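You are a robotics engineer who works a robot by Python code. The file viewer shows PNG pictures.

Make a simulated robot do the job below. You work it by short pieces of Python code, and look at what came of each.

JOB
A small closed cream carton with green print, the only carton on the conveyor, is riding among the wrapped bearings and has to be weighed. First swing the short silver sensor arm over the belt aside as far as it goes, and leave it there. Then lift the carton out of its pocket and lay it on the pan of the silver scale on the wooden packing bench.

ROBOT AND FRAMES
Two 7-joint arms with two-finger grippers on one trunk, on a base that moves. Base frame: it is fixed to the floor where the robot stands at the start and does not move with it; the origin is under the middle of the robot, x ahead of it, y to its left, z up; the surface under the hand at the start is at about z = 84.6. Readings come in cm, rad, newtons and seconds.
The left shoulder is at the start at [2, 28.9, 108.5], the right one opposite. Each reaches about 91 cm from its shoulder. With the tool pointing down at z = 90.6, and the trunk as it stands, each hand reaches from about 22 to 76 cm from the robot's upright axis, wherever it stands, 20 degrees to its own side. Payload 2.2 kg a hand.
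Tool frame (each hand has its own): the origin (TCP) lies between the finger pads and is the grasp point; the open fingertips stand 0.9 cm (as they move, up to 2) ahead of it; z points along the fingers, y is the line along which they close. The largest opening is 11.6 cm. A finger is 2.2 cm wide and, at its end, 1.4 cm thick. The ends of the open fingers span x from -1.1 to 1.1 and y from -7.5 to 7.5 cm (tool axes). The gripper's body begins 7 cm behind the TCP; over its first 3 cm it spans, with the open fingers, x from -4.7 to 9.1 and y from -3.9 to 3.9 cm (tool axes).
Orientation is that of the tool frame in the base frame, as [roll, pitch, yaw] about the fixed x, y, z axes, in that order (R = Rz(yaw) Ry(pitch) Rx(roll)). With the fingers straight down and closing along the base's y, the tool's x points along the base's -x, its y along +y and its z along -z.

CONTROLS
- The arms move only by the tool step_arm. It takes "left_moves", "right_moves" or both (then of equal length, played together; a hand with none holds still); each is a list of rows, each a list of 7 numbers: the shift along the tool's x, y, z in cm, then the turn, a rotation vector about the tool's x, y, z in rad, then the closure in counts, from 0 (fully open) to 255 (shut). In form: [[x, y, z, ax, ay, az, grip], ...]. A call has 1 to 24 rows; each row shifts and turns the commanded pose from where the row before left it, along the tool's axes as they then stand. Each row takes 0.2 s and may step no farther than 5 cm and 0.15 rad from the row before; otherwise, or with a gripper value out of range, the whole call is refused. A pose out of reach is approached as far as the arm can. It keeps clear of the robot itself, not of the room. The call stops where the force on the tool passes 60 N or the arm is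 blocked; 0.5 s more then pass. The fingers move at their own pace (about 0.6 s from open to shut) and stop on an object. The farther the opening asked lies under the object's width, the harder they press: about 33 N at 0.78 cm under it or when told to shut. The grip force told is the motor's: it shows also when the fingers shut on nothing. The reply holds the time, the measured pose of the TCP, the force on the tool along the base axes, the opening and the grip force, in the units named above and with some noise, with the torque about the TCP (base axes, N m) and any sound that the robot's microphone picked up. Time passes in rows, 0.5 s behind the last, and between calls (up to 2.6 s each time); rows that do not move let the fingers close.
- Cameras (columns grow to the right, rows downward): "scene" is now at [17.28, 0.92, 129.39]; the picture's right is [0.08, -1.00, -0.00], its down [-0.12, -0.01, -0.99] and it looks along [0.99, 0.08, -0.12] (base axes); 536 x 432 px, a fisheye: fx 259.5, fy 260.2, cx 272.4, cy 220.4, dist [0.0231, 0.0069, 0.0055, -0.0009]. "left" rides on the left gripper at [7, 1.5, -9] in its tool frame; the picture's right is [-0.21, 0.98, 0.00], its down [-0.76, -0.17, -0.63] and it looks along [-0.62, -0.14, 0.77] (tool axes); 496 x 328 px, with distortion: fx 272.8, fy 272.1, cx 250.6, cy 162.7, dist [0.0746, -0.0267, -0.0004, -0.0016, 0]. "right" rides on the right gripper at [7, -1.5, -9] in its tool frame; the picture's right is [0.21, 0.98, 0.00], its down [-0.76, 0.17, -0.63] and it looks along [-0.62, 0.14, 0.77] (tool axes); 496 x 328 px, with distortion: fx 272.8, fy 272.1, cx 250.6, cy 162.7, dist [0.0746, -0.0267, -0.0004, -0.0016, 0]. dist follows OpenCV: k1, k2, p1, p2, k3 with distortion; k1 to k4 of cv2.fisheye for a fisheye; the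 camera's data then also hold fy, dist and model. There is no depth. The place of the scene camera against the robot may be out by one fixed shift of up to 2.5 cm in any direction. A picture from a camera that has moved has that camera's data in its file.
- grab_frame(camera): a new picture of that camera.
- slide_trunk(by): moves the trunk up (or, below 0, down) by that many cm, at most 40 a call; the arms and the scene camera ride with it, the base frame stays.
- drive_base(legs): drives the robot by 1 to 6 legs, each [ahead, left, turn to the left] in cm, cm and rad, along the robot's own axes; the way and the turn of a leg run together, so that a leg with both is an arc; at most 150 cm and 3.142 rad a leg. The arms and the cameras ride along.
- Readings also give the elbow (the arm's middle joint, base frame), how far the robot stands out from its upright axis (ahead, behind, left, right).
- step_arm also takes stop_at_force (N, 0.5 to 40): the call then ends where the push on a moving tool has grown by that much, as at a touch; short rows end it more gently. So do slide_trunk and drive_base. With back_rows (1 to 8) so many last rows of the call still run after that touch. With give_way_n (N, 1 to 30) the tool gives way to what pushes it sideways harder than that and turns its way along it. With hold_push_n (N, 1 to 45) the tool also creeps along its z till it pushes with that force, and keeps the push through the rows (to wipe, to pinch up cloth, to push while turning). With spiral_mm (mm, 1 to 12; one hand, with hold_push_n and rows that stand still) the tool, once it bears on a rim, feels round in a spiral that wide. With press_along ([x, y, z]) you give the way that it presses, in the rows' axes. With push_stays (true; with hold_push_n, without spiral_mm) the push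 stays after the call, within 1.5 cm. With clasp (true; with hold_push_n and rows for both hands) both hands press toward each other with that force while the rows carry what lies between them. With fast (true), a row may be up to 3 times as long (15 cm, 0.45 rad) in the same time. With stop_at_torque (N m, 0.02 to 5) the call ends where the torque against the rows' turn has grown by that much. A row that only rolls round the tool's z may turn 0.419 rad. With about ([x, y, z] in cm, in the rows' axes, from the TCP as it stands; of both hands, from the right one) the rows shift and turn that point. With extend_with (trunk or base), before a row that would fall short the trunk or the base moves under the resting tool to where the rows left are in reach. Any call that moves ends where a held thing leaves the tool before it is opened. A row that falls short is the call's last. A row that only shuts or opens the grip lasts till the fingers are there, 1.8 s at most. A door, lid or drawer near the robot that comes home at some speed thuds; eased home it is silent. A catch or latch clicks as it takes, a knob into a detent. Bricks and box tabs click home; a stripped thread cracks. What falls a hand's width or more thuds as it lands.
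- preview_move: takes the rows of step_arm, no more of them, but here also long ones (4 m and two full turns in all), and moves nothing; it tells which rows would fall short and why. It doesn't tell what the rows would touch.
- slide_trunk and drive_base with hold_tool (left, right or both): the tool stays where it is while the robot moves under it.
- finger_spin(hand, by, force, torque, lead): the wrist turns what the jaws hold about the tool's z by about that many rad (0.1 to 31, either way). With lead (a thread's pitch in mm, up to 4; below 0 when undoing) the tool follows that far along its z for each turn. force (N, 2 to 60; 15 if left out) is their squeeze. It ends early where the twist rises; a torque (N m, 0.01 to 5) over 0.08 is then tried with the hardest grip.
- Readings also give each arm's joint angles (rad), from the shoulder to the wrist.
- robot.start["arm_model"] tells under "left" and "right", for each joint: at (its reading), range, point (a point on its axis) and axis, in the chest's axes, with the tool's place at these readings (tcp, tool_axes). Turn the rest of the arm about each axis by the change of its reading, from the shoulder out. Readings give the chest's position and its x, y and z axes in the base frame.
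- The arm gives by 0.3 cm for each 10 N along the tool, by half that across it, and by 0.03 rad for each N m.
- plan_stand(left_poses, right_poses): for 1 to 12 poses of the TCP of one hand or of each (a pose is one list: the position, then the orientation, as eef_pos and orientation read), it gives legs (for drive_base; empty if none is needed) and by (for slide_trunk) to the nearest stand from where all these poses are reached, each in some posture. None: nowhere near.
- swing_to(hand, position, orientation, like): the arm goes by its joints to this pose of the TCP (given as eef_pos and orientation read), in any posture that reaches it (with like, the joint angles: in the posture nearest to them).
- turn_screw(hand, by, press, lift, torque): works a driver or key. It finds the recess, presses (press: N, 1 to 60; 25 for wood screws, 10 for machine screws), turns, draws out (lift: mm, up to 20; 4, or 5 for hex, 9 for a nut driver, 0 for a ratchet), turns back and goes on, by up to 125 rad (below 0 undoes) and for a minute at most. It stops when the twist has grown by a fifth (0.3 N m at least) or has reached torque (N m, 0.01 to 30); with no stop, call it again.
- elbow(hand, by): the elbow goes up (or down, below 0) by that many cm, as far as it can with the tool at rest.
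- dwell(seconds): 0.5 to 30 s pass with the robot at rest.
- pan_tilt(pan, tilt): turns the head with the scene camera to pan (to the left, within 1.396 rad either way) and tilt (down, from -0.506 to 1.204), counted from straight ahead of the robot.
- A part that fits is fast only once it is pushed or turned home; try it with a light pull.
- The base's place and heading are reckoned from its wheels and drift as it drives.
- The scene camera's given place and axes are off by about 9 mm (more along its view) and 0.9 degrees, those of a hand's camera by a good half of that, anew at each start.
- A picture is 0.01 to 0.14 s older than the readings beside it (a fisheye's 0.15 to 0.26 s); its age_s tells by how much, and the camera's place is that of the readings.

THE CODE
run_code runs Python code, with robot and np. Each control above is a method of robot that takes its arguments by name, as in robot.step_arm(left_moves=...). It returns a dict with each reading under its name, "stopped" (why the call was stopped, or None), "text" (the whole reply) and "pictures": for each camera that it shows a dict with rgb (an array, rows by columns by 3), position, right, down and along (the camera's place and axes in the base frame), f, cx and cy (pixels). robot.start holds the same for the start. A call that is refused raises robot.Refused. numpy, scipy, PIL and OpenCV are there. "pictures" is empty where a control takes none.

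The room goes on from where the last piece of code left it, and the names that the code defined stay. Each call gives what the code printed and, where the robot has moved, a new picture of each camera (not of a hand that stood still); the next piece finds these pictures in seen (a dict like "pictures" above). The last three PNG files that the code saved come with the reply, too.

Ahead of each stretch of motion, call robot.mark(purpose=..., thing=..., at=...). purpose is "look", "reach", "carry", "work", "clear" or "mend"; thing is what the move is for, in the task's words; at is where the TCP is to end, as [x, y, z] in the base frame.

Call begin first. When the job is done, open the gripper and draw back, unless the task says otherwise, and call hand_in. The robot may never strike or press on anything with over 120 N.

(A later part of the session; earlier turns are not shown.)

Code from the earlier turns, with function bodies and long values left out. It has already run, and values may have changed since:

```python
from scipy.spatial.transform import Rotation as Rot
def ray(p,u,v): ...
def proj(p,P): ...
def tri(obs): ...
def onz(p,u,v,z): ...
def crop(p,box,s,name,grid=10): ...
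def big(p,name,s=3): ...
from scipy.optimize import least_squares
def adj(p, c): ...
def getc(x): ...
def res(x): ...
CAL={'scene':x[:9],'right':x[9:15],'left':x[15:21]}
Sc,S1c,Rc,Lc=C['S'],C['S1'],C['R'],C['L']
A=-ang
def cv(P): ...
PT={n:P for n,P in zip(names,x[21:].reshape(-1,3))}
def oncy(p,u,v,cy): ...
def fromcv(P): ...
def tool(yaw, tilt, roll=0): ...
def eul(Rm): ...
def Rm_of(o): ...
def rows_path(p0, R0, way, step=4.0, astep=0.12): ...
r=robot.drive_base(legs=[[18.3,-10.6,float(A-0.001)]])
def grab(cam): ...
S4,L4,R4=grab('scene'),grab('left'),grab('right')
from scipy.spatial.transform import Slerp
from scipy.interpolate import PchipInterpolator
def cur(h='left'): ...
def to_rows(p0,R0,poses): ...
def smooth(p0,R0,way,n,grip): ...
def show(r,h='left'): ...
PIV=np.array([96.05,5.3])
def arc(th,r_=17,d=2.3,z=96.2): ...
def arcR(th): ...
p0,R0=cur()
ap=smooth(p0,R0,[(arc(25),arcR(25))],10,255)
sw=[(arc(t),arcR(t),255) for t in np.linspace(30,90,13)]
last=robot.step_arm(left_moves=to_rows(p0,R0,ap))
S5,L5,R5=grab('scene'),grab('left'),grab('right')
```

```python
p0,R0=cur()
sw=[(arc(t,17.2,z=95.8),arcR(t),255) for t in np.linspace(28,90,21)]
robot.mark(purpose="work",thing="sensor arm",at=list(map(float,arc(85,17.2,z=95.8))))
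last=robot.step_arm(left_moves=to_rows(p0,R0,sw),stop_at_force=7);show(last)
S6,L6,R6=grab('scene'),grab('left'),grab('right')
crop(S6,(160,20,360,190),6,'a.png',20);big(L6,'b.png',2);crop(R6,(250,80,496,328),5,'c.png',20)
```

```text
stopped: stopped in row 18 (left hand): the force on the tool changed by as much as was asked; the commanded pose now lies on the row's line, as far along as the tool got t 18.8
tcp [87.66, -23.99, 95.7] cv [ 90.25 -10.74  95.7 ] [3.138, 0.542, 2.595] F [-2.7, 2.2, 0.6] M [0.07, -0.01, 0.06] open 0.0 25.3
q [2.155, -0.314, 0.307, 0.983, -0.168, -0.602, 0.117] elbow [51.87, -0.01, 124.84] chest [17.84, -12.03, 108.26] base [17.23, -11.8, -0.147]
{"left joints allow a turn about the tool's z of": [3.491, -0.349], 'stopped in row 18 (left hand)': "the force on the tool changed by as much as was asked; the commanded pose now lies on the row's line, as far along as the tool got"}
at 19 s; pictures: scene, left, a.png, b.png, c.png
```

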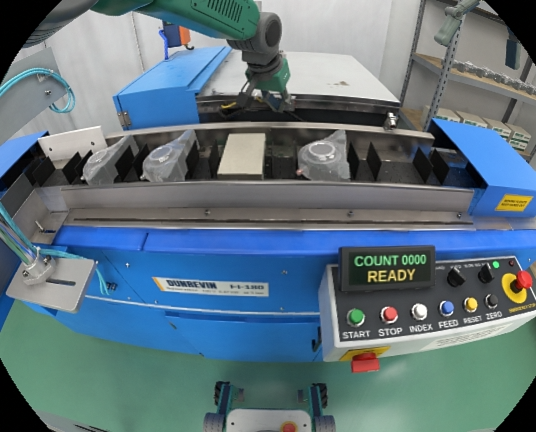

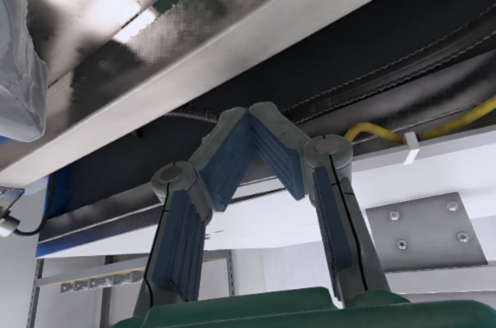

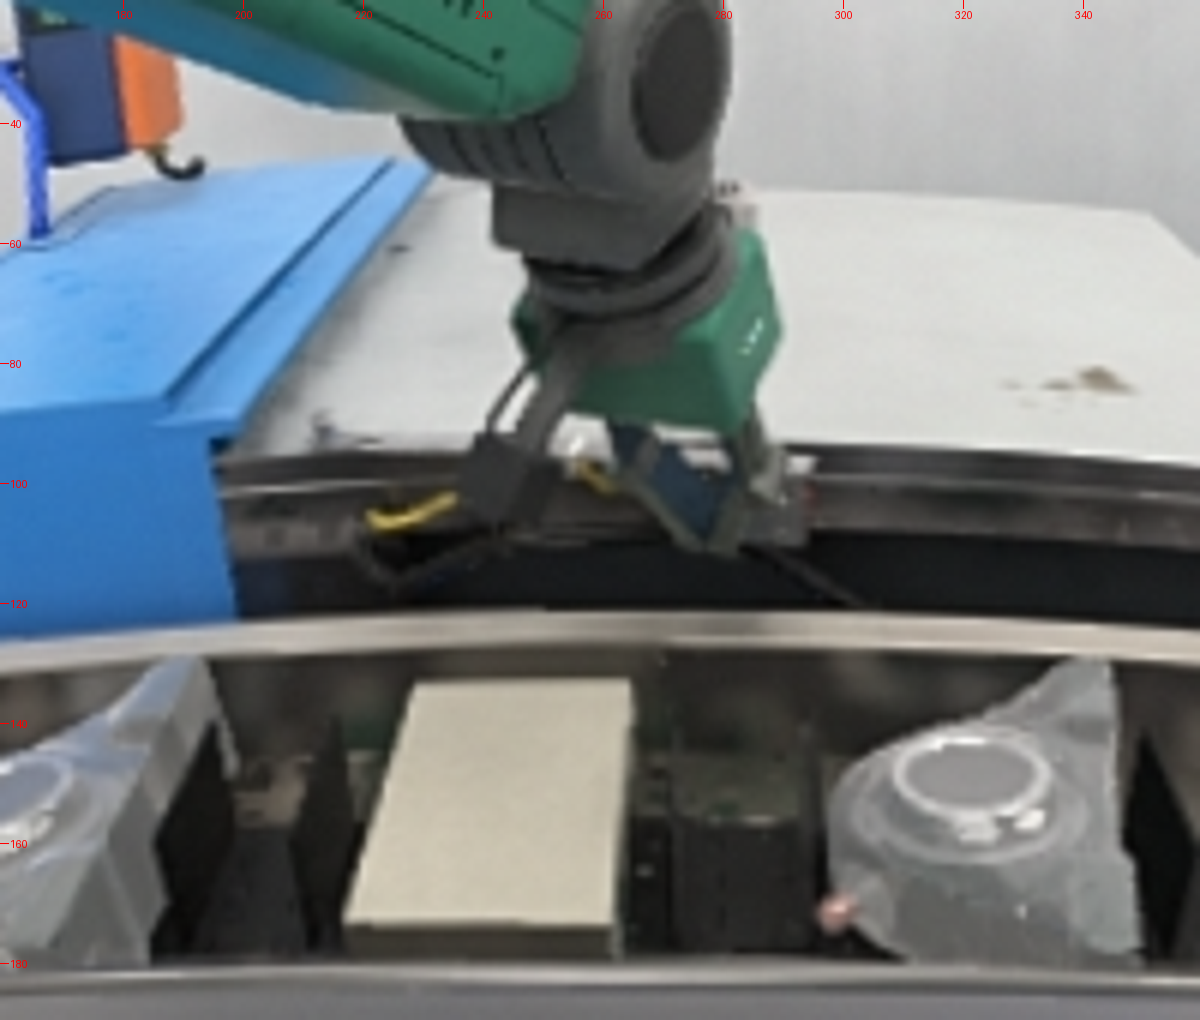

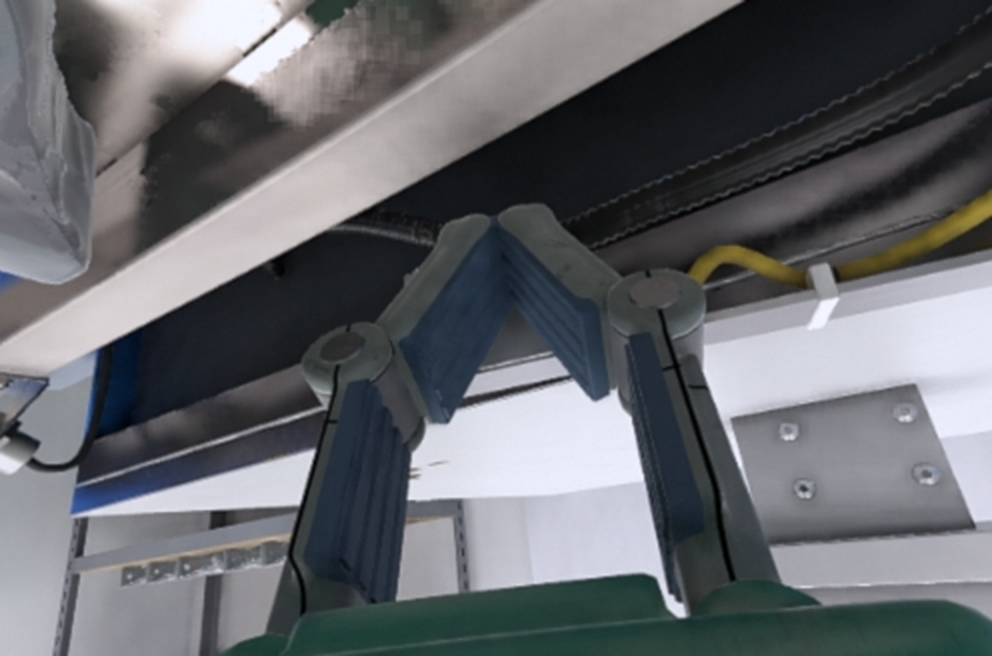

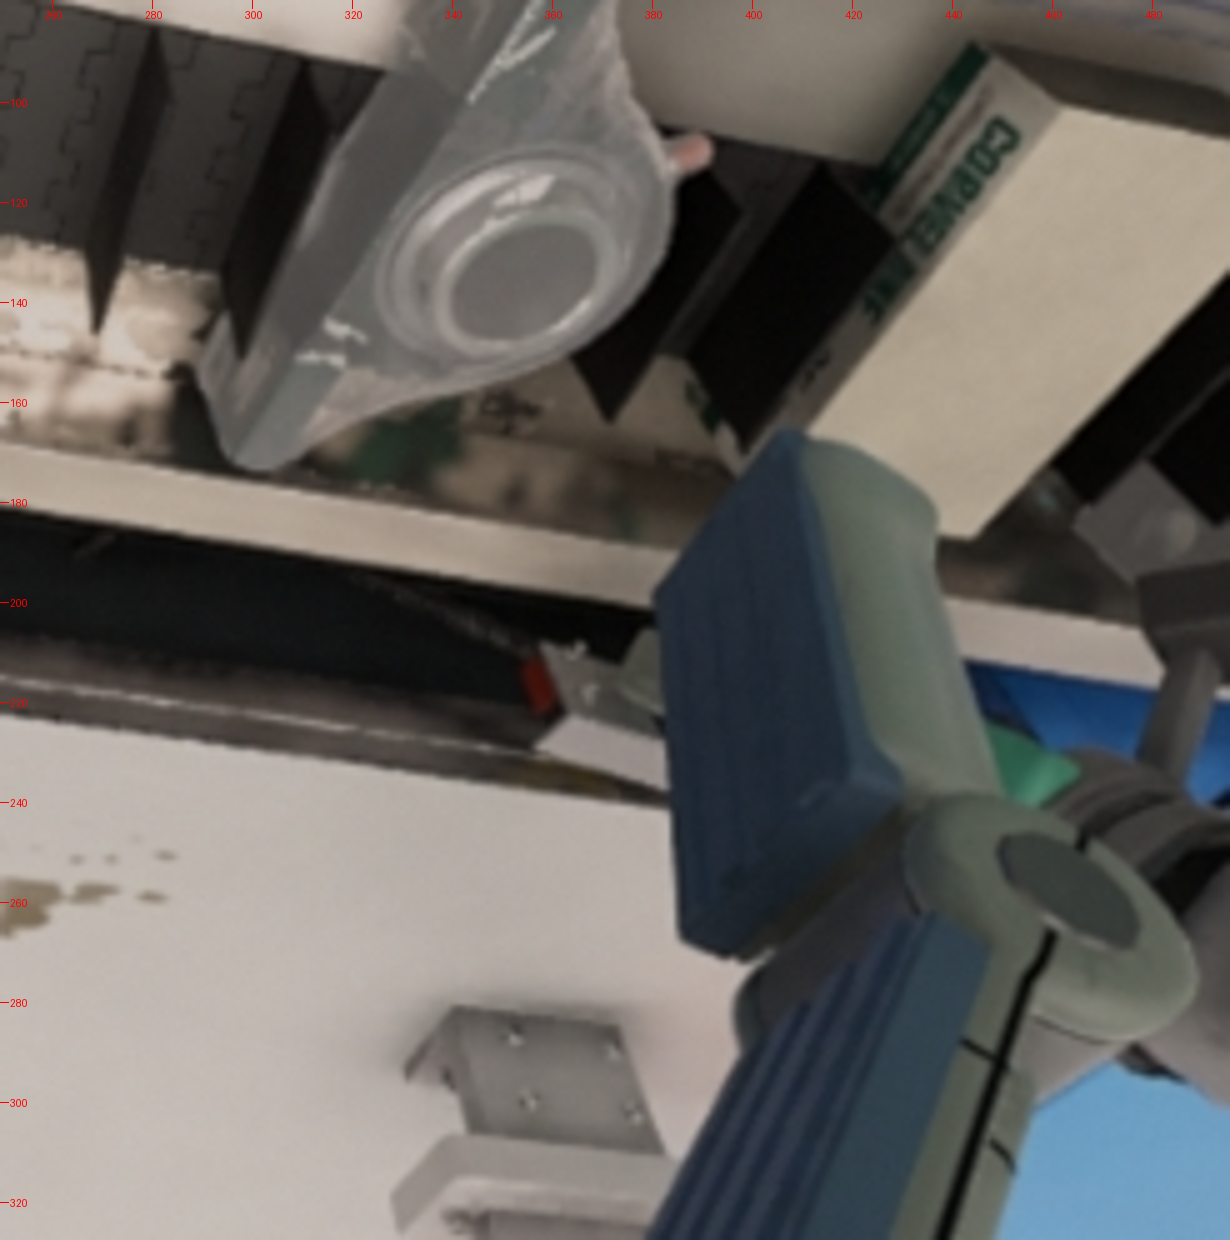

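```python
def armang(p,pts):
    q=np.mean([cv(onz(p,u,v,97.15)) for u,v in pts],0);return q,np.degrees(np.arctan2(-(q[1]-PIV[1]),-(q[0]-PIV[0])))
print(armang(R4,[(454.5,179.5),(470.5,175.5)]),armang(R6,[(356,229),(363,222.5)]))
p0,R0=cur()
tdir=fromcv([np.sin(np.radians(80)),-np.cos(np.radians(80)),0])
robot.mark(purpose="work",thing="sensor arm",at=list(map(float,p0+tdir*0.4)))
last=robot.step_arm(left_moves=to_rows(p0,R0,[(p0+tdir*0.15*k,R0,255) for k in range(1,9)]),stop_at_force=8);show(last)
S7,L7,R7=grab('scene'),grab('left'),grab('right')
crop(R6,(330,190,400,250),10,'a.png',10);big(L7,'b.png',2);crop(R7,(330,190,400,250),10,'c.png',10)
```

```text
(array([78.985, -6.23 , 97.15 ]), np.float64(34.04500283583834)) (array([ 91.98 , -14.855,  97.15 ]), np.float64(78.58350389278513))
stopped: stopped in row 4 (left hand): the force on the tool changed by as much as was asked; the commanded pose now lies on the row's line, as far along as the tool got t 20.2
tcp [87.78, -24.14, 95.7] cv [ 90.39 -10.88  95.7 ] [3.134, 0.536, 2.595] F [-3.2, 5.1, 0.2] M [0.03, 0.04, 0.05] open 0.0 24.7
q [2.15, -0.321, 0.302, 0.967, -0.168, -0.616, 0.122] elbow [51.81, -0.21, 124.5] chest [17.92, -11.93, 108.42] base [17.22, -11.79, -0.147]
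{"left joints allow a turn about the tool's z of": [3.491, -0.349], 'stopped in row 4 (left hand)': "the force on the tool changed by as much as was asked; the commanded pose now lies on the row's line, as far along as the tool got"}
at 20 s; pictures: scene, a.png, b.png, c.png
```

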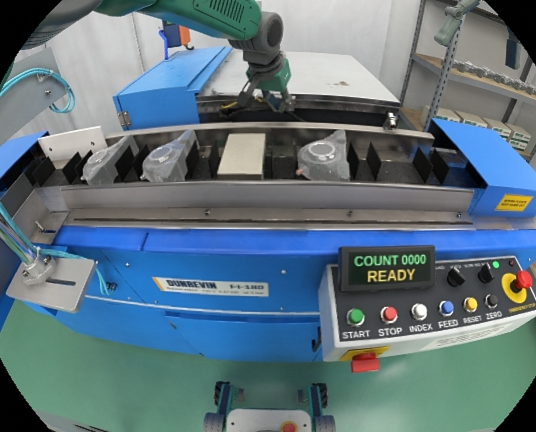

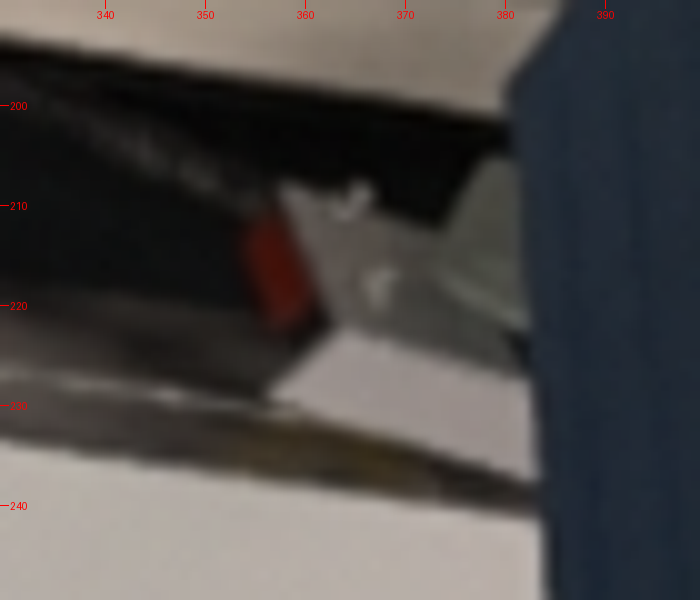

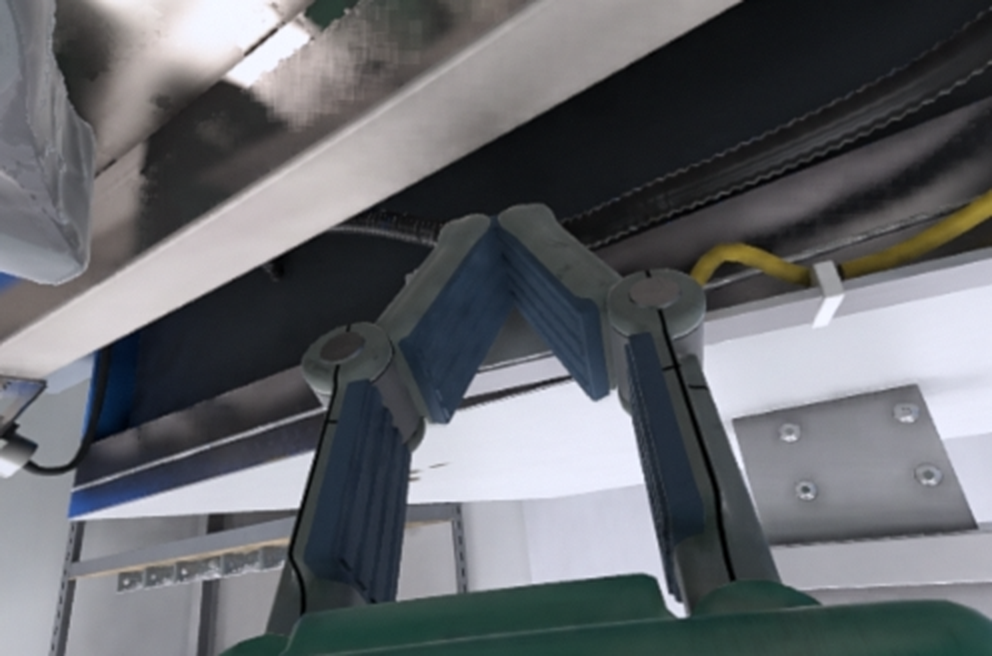

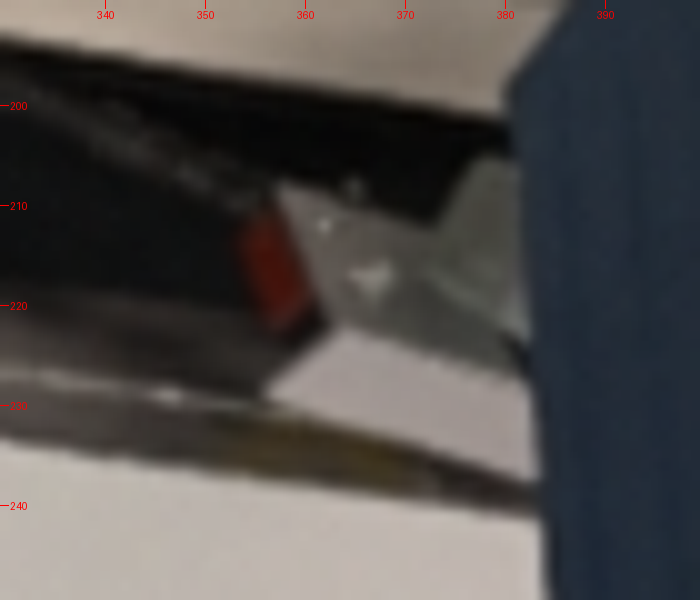

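```python
p0,R0=cur()
tgt=fromcv([74.3,-3.6,95.5])
ps=smooth(p0,R0,[(p0-3*tdir+[0,0,0.6],tool(A-0.36,0.48)),(tgt,tool(A,0))],9,lambda k:255 if k<0.25 else 30)
robot.mark(purpose="reach",thing="cream carton",at=list(map(float,tgt)))
last=robot.step_arm(left_moves=to_rows(p0,R0,ps));show(last)
S8,L8,R8=grab('scene'),grab('left'),grab('right')
crop(S8,(160,40,330,190),7,'a.png',10);crop(L8,(0,0,496,328),3,'b.png',20);crop(R8,(320,60,496,260),6,'c.png',10)
```

```text
stopped: None t 22.9
tcp [72.61, -14.74, 95.49] cv [73.99 -3.83 95.49] [-3.135, 0.008, 2.985] F [0.3, 0.5, -0.2] M [-0.03, 0.05, -0.01] open 10.07 0.0
q [2.395, -0.222, 0.389, 1.386, -0.129, -0.979, 0.496] elbow [48.14, 3.43, 132.4] chest [17.81, -12.06, 108.29] base [17.22, -11.79, -0.147]
{"left joints allow a turn about the tool's z of": [4.014, -0.349]}
at 23 s; pictures: scene, left, a.png, b.png, c.png
```

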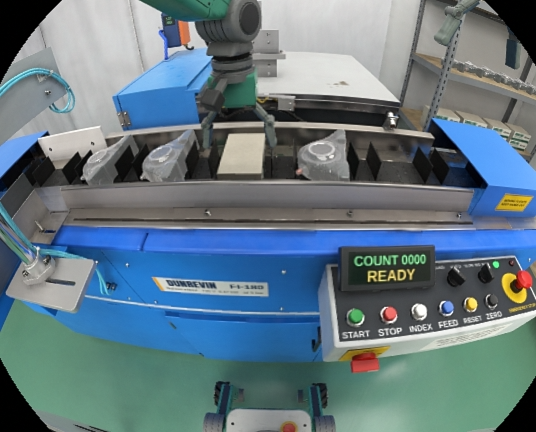

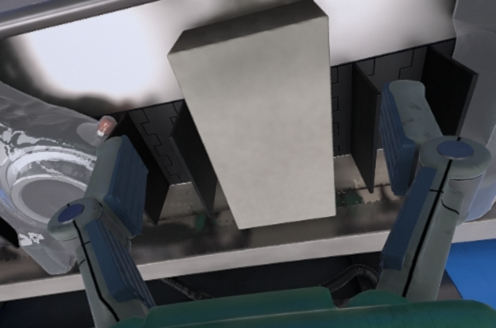

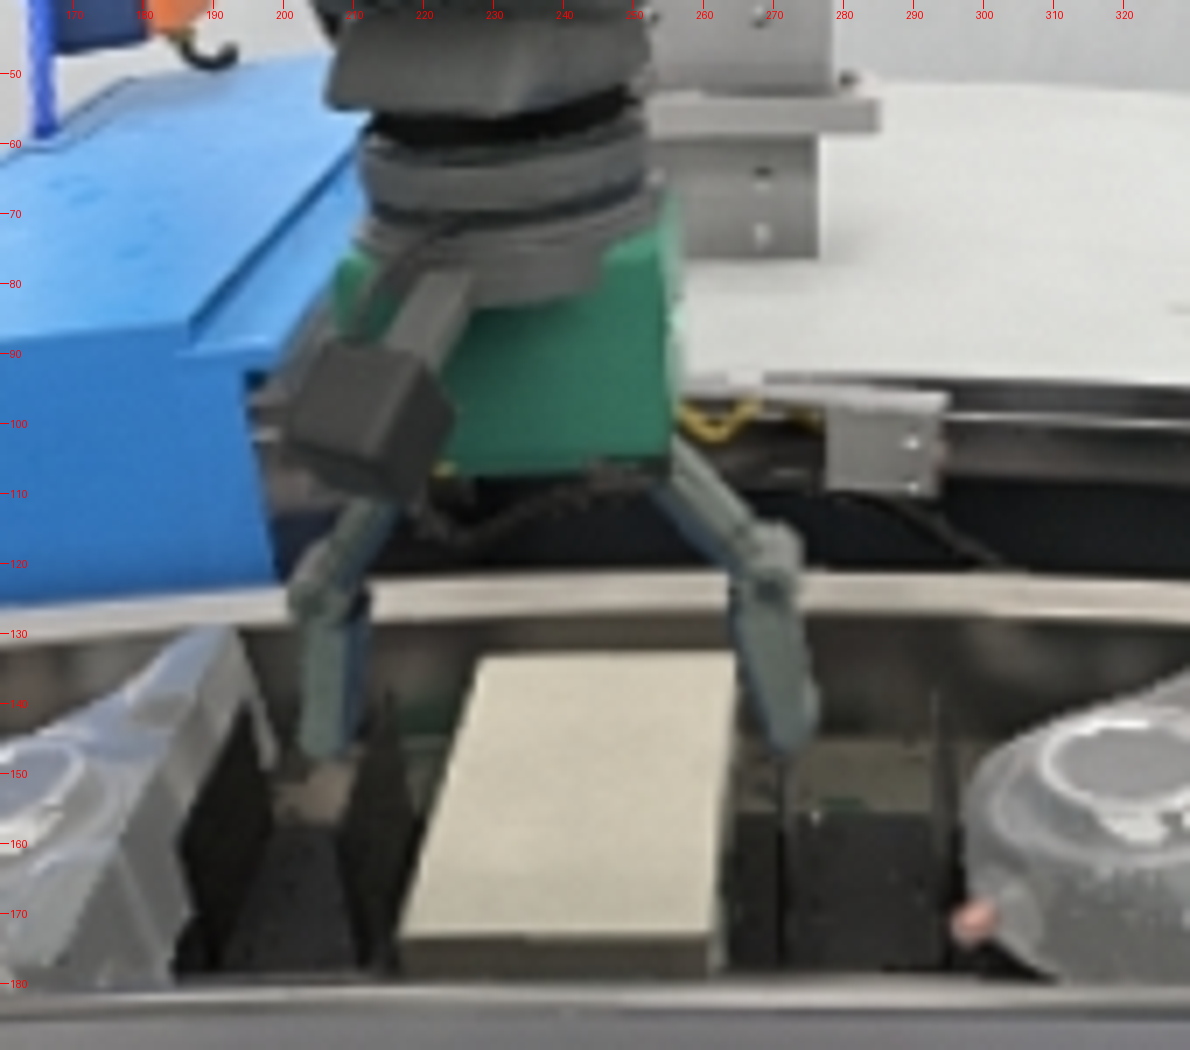

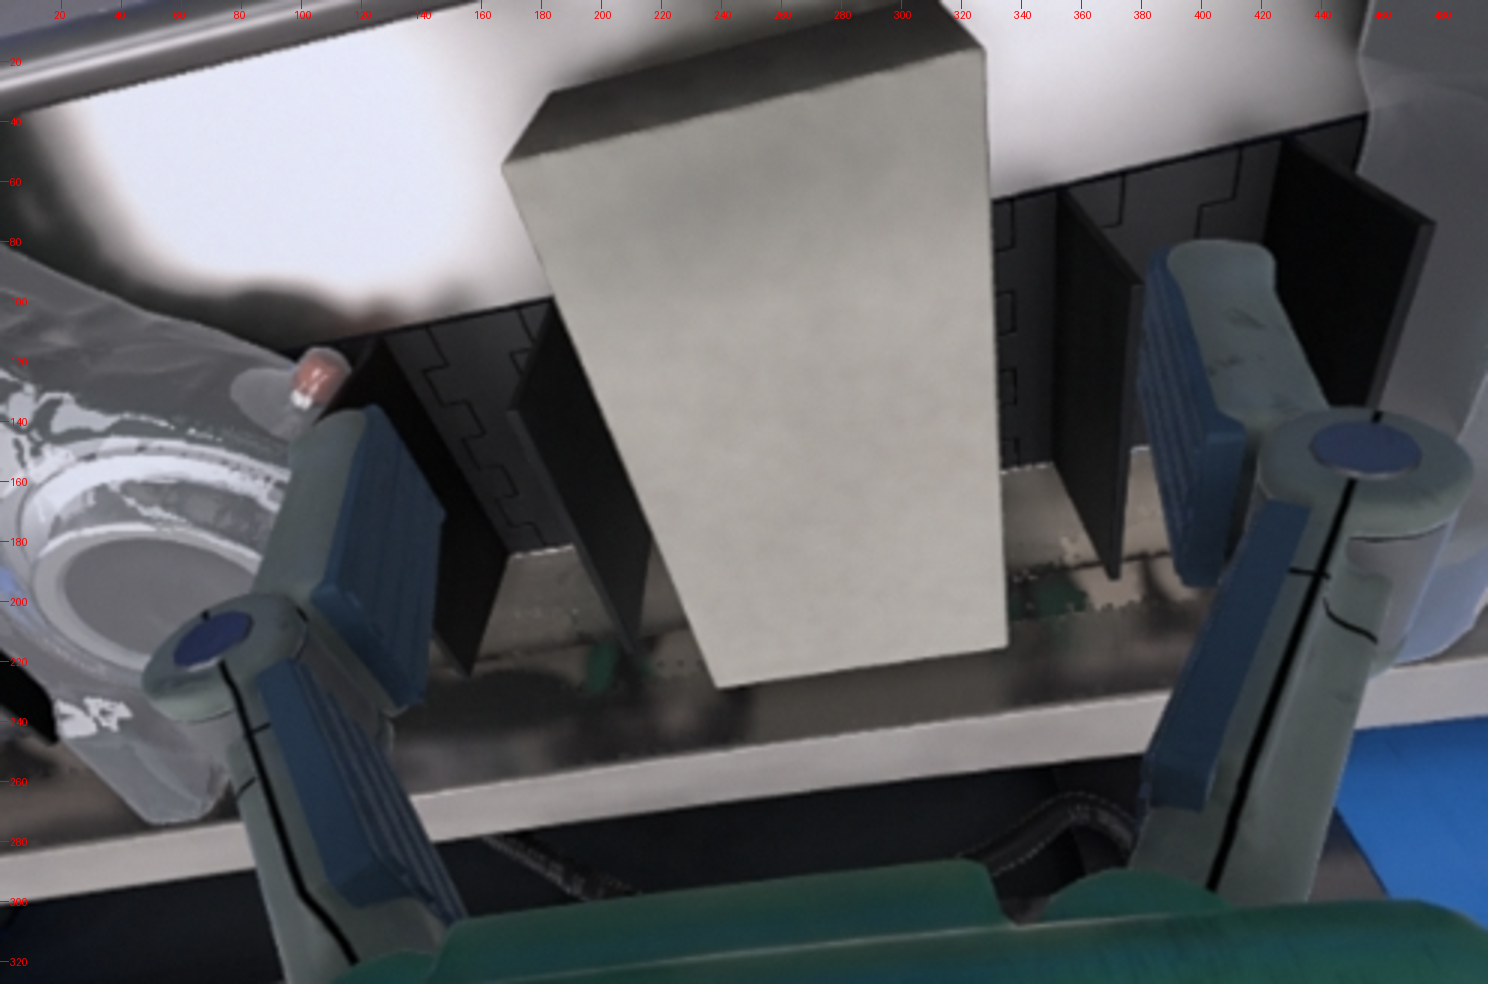

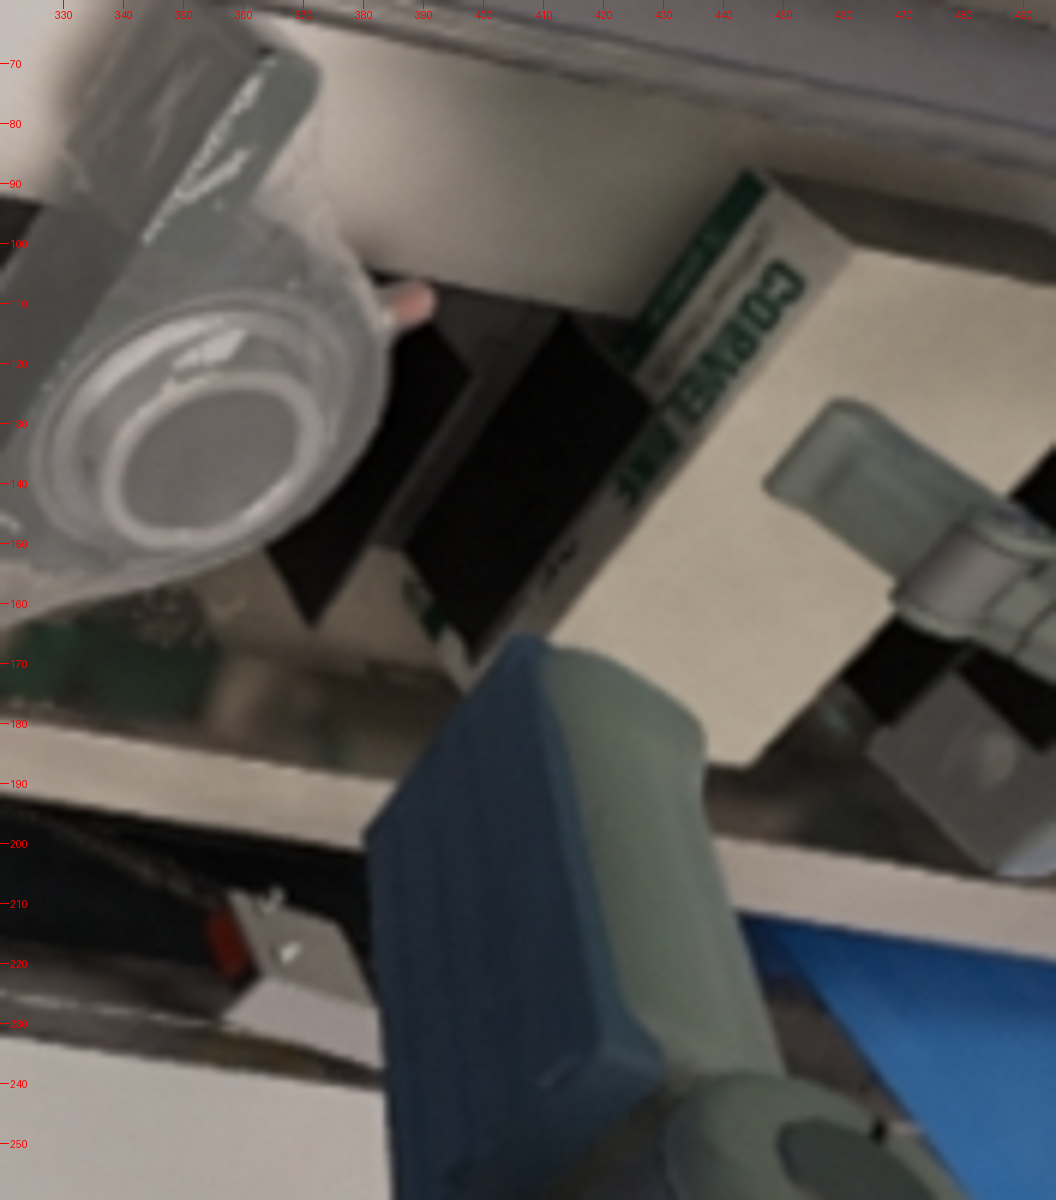

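```python
for nm,o in {'cnl':[(L8,327.7,15.7),(Lc,144.5,124.7),(Rc,330,182.7)],'cnr':[(L8,166.7,54),(R8,461.5,100.3),(Lc,96,126.7),(Rc,287.7,170)],'cfl':[(L8,335,215),(L4,252.7,84),(R8,444.5,187.3),(Lc,166.5,188)],'cfr':[(L8,239,229),(L4,202.5,95),(Rc,254.7,222.7)],
 'cnr bottom':[(L8,183,30),(R8,444.5,87.3)],'divR near':[(L8,169.5,136),(R8,428.5,127),(L4,165,26.5)],'divL near':[(L8,378,95),(Lc,167.3,144)],'divL far':[(L8,370.5,192.5),(Lc,176.5,182),(L4,267,66)],'divR far':[(L8,211.5,217),(L4,186,84),(R8,398.5,170.5)]}.items():
    X,e=tri(o);print(nm,cv(X),e,'| L8 only',cv(onz(L8,*o[0][1:],90.3)),'| raw',cv(onz(L8['raw'],*o[0][1:],90.3)))
p0,R0=cur()
def intool(p,u,v,xt):
    o,d=ray(p,u,v);o=R0.T@(o-p0);d=R0.T@d;return (o+d*(xt-o[0])/d[0]).round(2)
for p in (L8,L8['raw']):
    print([intool(p,*a) for a in [(386,83,1.0),(124.5,134.5,1.0),(377.5,127,-1.0),(147.5,171,-1.0),(401,147,1.0),(108,198,1.0),(393,194,-1.),(139,233,-1.)]])
print('fingertip right',cv(tri([(R8,459,126),(S8,272,146)])[0]))
```

```text
cnl [71.13  0.47 90.31] [0.19, 0.11, 0.12] | L8 only [70.94  0.43 90.3 ] | raw [70.63  0.4  90.3 ]
cnr [71.07 -7.74 90.14] [0.22, 0.21, 0.13, 0.26] | L8 only [70.88 -7.5  90.3 ] | raw [70.57 -7.48 90.3 ]
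cfl [86.11  0.46 90.33] [0.38, 0.14, 0.13, 0.29] | L8 only [85.53  0.37 90.3 ] | raw [85.09  0.31 90.3 ]
cfr [86.56 -7.84 89.87] [0.24, 0.06, 0.27] | L8 only [85.62 -7.56 90.3 ] | raw [85.23 -7.55 90.3 ]
cnr bottom [70.94 -7.59 85.56] [0.02, 0.02] | L8 only [70.02 -6.28 90.3 ] | raw [69.72 -6.27 90.3 ]
divR near [75.76 -9.5  90.04] [0.11, 0.12, 0.2] | L8 only [75.51 -9.41 90.3 ] | raw [75.17 -9.39 90.3 ]
divL near [75.81  3.13 89.83] [0.01, 0.01] | L8 only [75.54  2.96 90.3 ] | raw [75.2   2.91 90.3 ]
divL far [84.05  3.05 90.46] [0.5, 0.59, 0.12] | L8 only [83.47  2.96 90.3 ] | raw [83.05  2.89 90.3 ]
divR far [83.98 -9.47 90.32] [0.27, 0.16, 0.2] | L8 only [83.59 -9.32 90.3 ] | raw [83.22 -9.32 90.3 ]
[array([1.  , 5.76, 1.7 ]), array([ 1.  , -5.82,  1.75]), array([-1.  ,  5.55,  1.58]), array([-1.  , -5.54,  1.35]), array([ 1.  ,  4.7 , -2.39]), array([ 1.  , -4.81, -2.48]), array([-1.  ,  4.66, -2.42]), array([-1.  , -4.69, -2.5 ])]
[array([1.  , 5.99, 2.33]), array([ 1.  , -6.2 ,  2.37]), array([-1.  ,  5.7 ,  2.07]), array([-1. , -5.8,  1.8]), array([ 1.  ,  4.88, -1.97]), array([ 1.  , -5.1 , -2.09]), array([-1.  ,  4.8 , -2.08]), array([-1.  , -4.89, -2.2 ])]
fingertip right [72.72 -9.8  94.98]
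at 23 s; pictures: none, as the robot has not moved
```

```python
p0,R0=cur()
tgt=fromcv([74.2,-3.57,87.8])
ps=smooth(p0,R0,[(fromcv([74.2,-3.57,92.5]),tool(A,0)),(tgt,tool(A,0))],8,30)
robot.mark(purpose="reach",thing="cream carton",at=list(map(float,tgt)))
last=robot.step_arm(left_moves=to_rows(p0,R0,ps),stop_at_force=6);show(last)
if not last['stopped']:
    last=robot.step_arm(left_moves=[[0,0,0,0,0,0,255]]*2);show(last)
S9,L9,R9=grab('scene'),grab('left'),grab('right')
crop(S9,(160,60,330,200),7,'a.png',10);crop(L9,(0,0,496,328),2,'b.png',20);crop(R9,(320,60,496,260),5,'c.png',10)
```

```text
stopped: None t 26.4
tcp [73.18, -14.16, 87.68] cv [74.47 -3.17 87.68] [-3.138, -0.006, 2.993] F [-0.9, -0.9, 0.3] M [-0.02, 0.05, -0.01] open 10.07 0.1
q [2.264, -0.246, 0.342, 1.395, -0.141, -0.852, 0.497] elbow [50.76, 2.31, 128.42] chest [17.83, -12.06, 108.29] base [17.23, -11.79, -0.147]
{"left joints allow a turn about the tool's z of": [4.014, -0.349]}
stopped: None t 28.0
tcp [73.18, -14.27, 87.8] cv [74.49 -3.28 87.8 ] [-3.135, -0.002, 2.991] F [0.2, -3.2, 1.2] M [-0.02, 0.09, -0.06] open 8.91 32.9
q [2.267, -0.246, 0.344, 1.398, -0.141, -0.846, 0.496] elbow [50.87, 2.25, 128.52] chest [17.8, -12.11, 108.29] base [17.22, -11.79, -0.147]
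{'left_mean force': [-0.15, -0.87, 0.48], 'right_mean force': [-0.12, -0.06, 0.12], "left joints allow a turn about the tool's z of": [4.014, -0.349]}
at 28 s; pictures: scene, left, a.png, b.png, c.png
```

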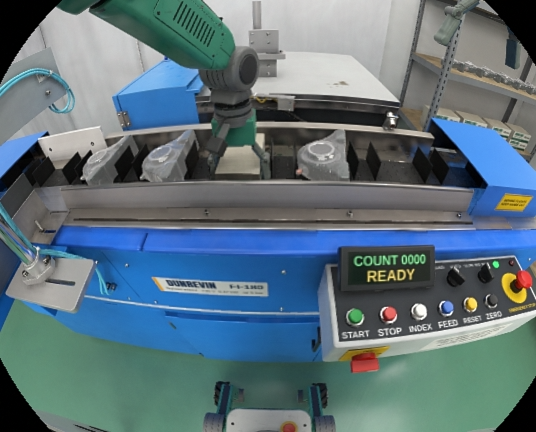

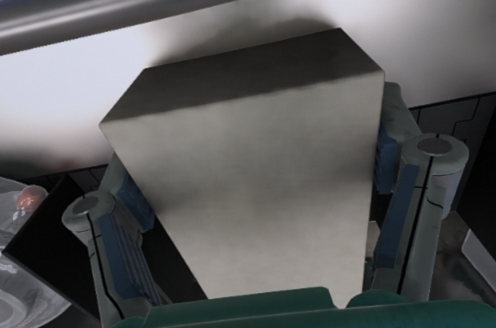

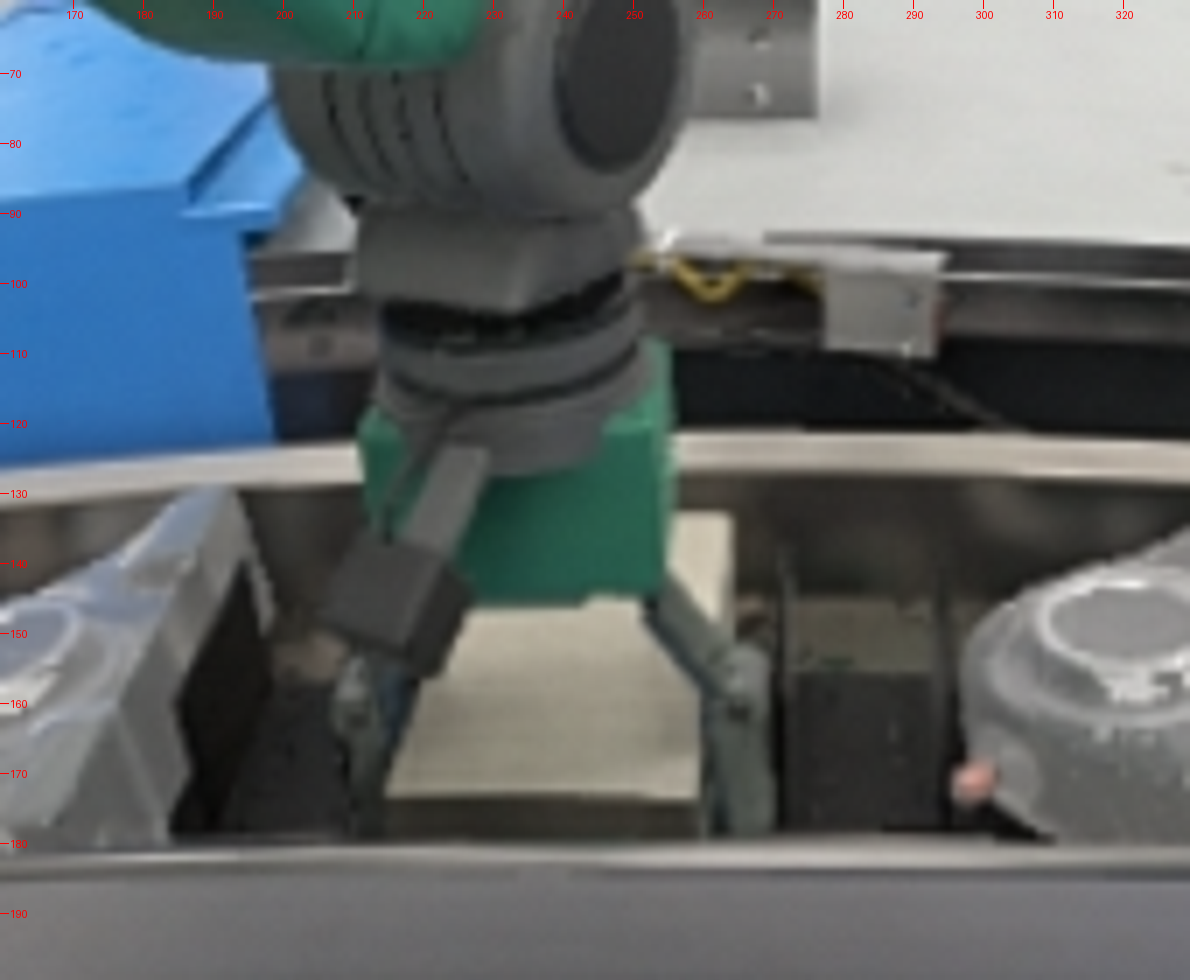

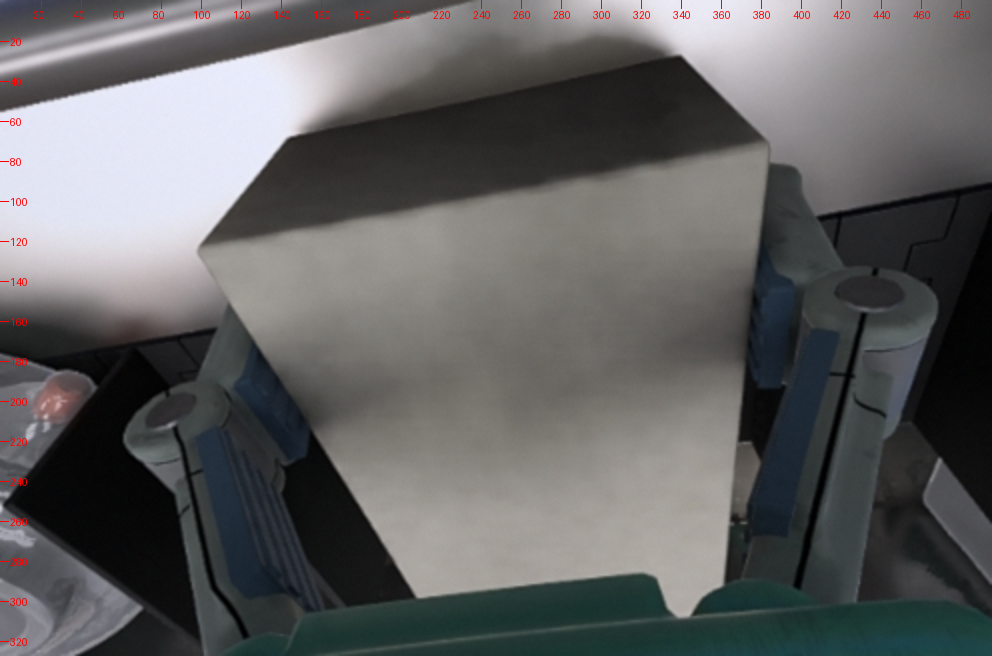

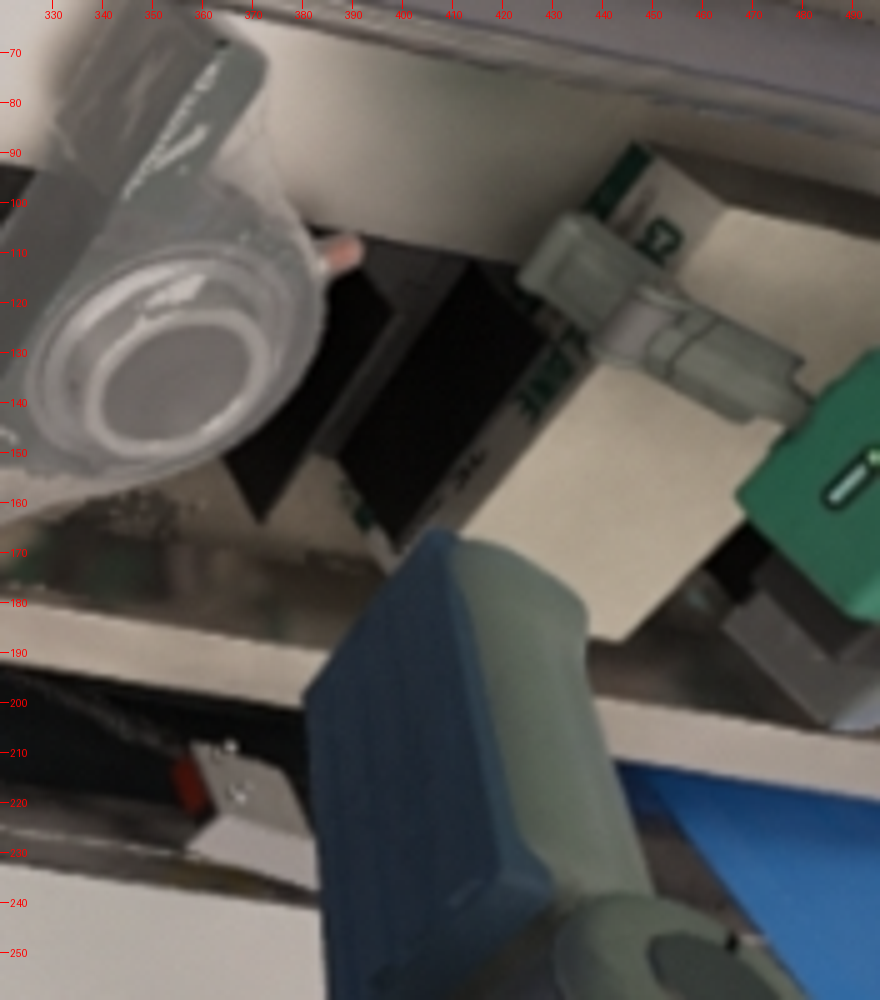

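```python
robot.mark(purpose="carry",thing="cream carton",at=list(map(float,fromcv([74.4,-3.3,104]))))
last=robot.step_arm(left_moves=[[0.03,0,-0.2,0,0,0,255],[0.05,0,-0.4,0,0,0,255],[0.05,0,-0.6,0,0,0,255],[0.03,0,-0.6,0,0,0,255],[0,0,-0.4,0,0,0,255]]);show(last)
S10,L10,R10=grab('scene'),grab('left'),grab('right')
crop(S10,(160,60,330,200),6,'a.png',10);crop(L10,(0,0,496,328),2,'b.png',20);crop(R10,(320,60,496,260),5,'c.png',10)
```

```text
stopped: None t 29.5
tcp [73.01, -14.19, 89.93] cv [74.31 -3.22 89.93] [-3.141, 0.002, 2.989] F [0.0, 0.9, -5.6] M [0.17, 0.04, 0.04] open 8.89 30.8
q [2.309, -0.243, 0.353, 1.405, -0.136, -0.881, 0.497] elbow [49.84, 2.89, 129.89] chest [18.05, -12.1, 108.23] base [17.23, -11.79, -0.147]
{"left joints allow a turn about the tool's z of": [4.014, -0.349]}
at 29 s; pictures: scene, left, a.png, b.png, c.png
```

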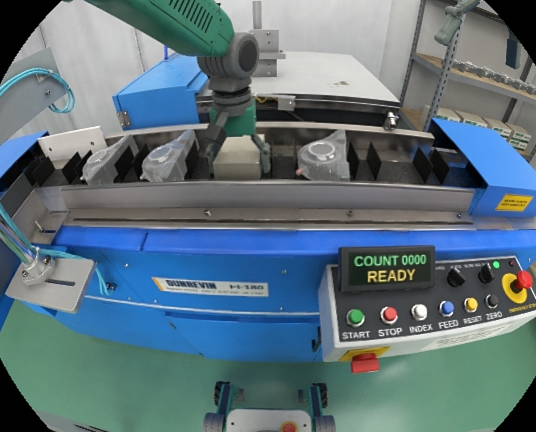

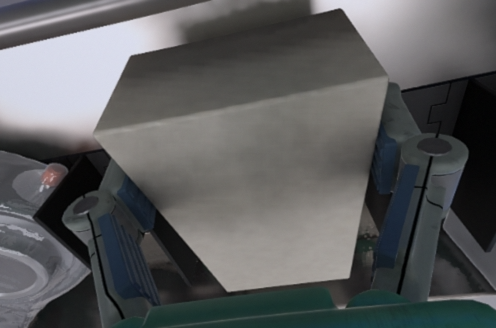

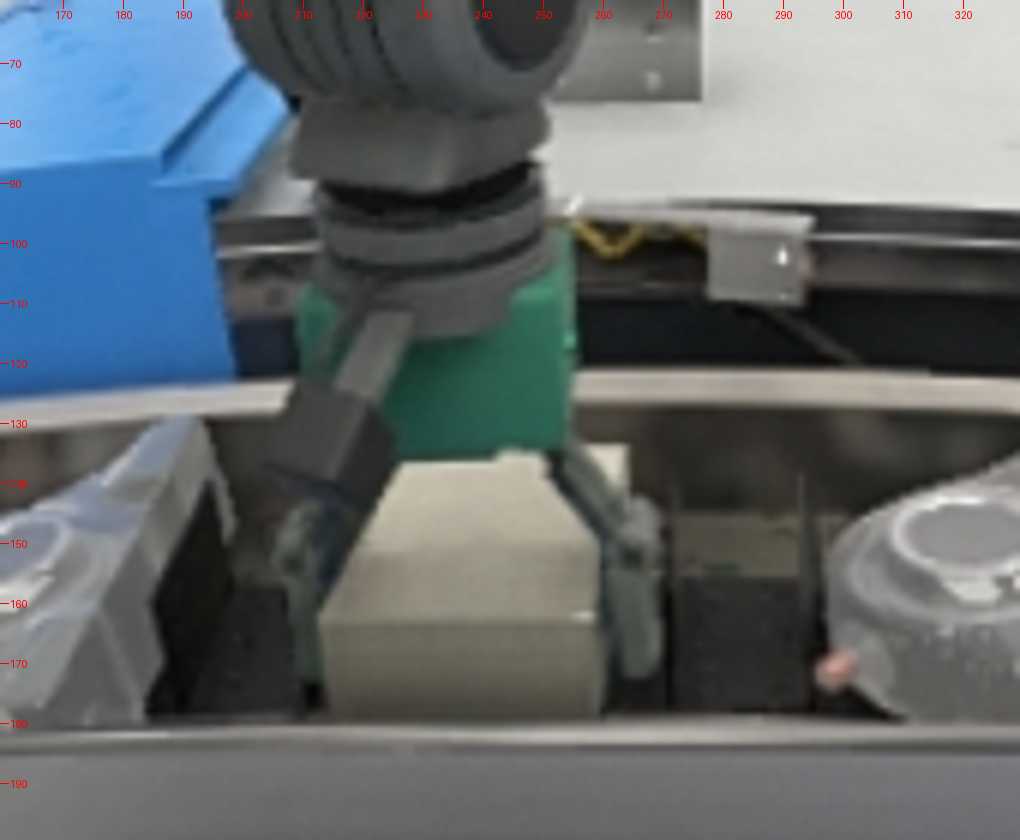

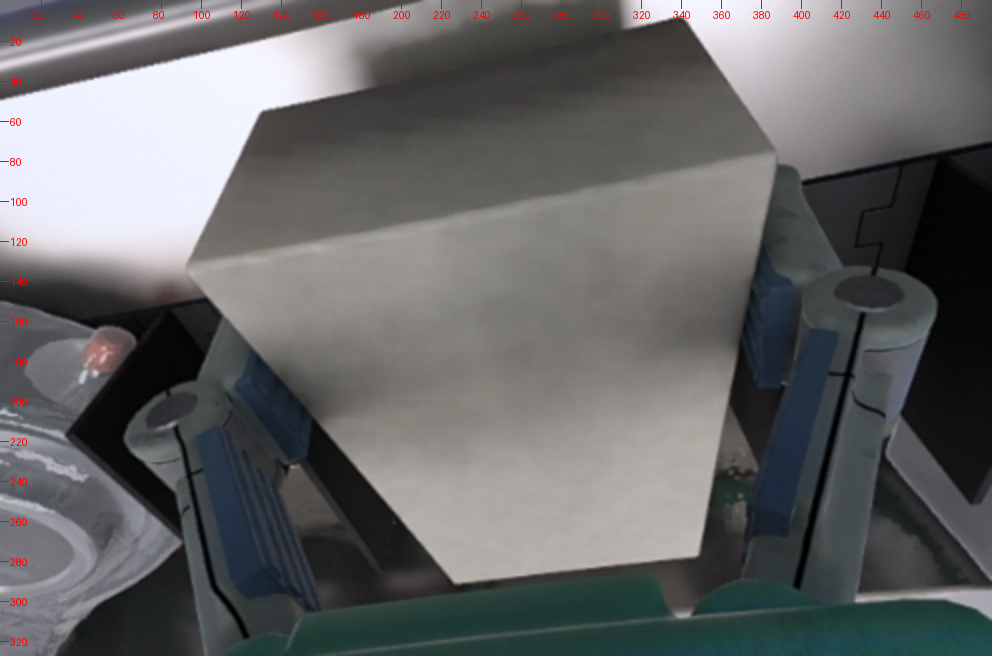

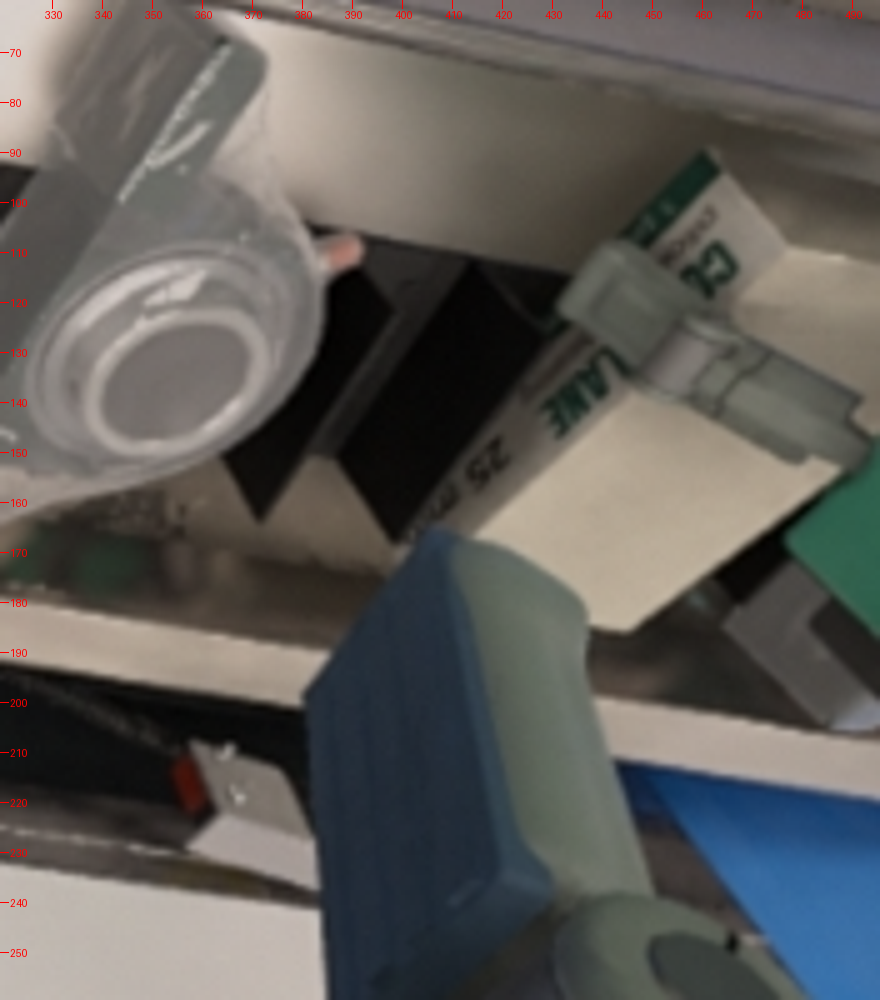

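```python
def corner(n,dims):
    l,w,h=dims
    return np.array([(-l/2 if n[0]=='n' else l/2),(w/2 if n[1]=='l' else -w/2),(-h/2 if n.endswith('b') else h/2)])
def fitbox(p,o,dims=(14.9,8.05,4.7),x0=None,free=False):
    if x0 is None: x0=np.r_[fromcv([78.5,-3.4,88]),0,0,A]
    def f(x):
        d=(x[6],dims[1],x[7]) if free else dims
        return np.concatenate([proj(p,x[:3]+Rot.from_euler('xyz',x[3:6]).apply(corner(n,d)))[0]-uv for n,uv in o.items()])
    s=least_squares(f,np.r_[x0,dims[0],dims[2]] if free else x0);return s.x,np.abs(s.fun).max()
for p,o in [(L8,{'nl':(327.7,15.7),'nr':(166.7,54),'fl':(335,215),'fr':(239,229),'nrb':(183,30)}),(L10,{'nl':(388,74.5),'nr':(92.5,132.5),'fl':(349,277),'fr':(227,291),'nrb':(130,55.5),'nlb':(341,8)})]:
    x_,e=fitbox(p,o,free=True);print(cv(x_[:3]),np.degrees(x_[3:6]-[0,0,A]).round(1),x_[6:],e)
def gam(p,g=0.5): return (255*(p['rgb']/255.)**g).astype(np.uint8)
crop(gam(L10),(0,0,496,328),3,'b.png',20);crop(gam(S10),(190,120,300,190),10,'a.png',10);crop(gam(L8),(140,40,420,240),5,'c.png',10)
```

```text
[78.42 -3.6  87.79] [-0.4 -0.1 -0.3] [14.89399256  4.55155036] 0.3781462718133213
[77.72 -3.09 88.94] [-0.8  9.  -1. ] [14.69566756  4.45227565] 0.18588340765776934
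at 29 s; pictures: b.png, a.png, c.png
```

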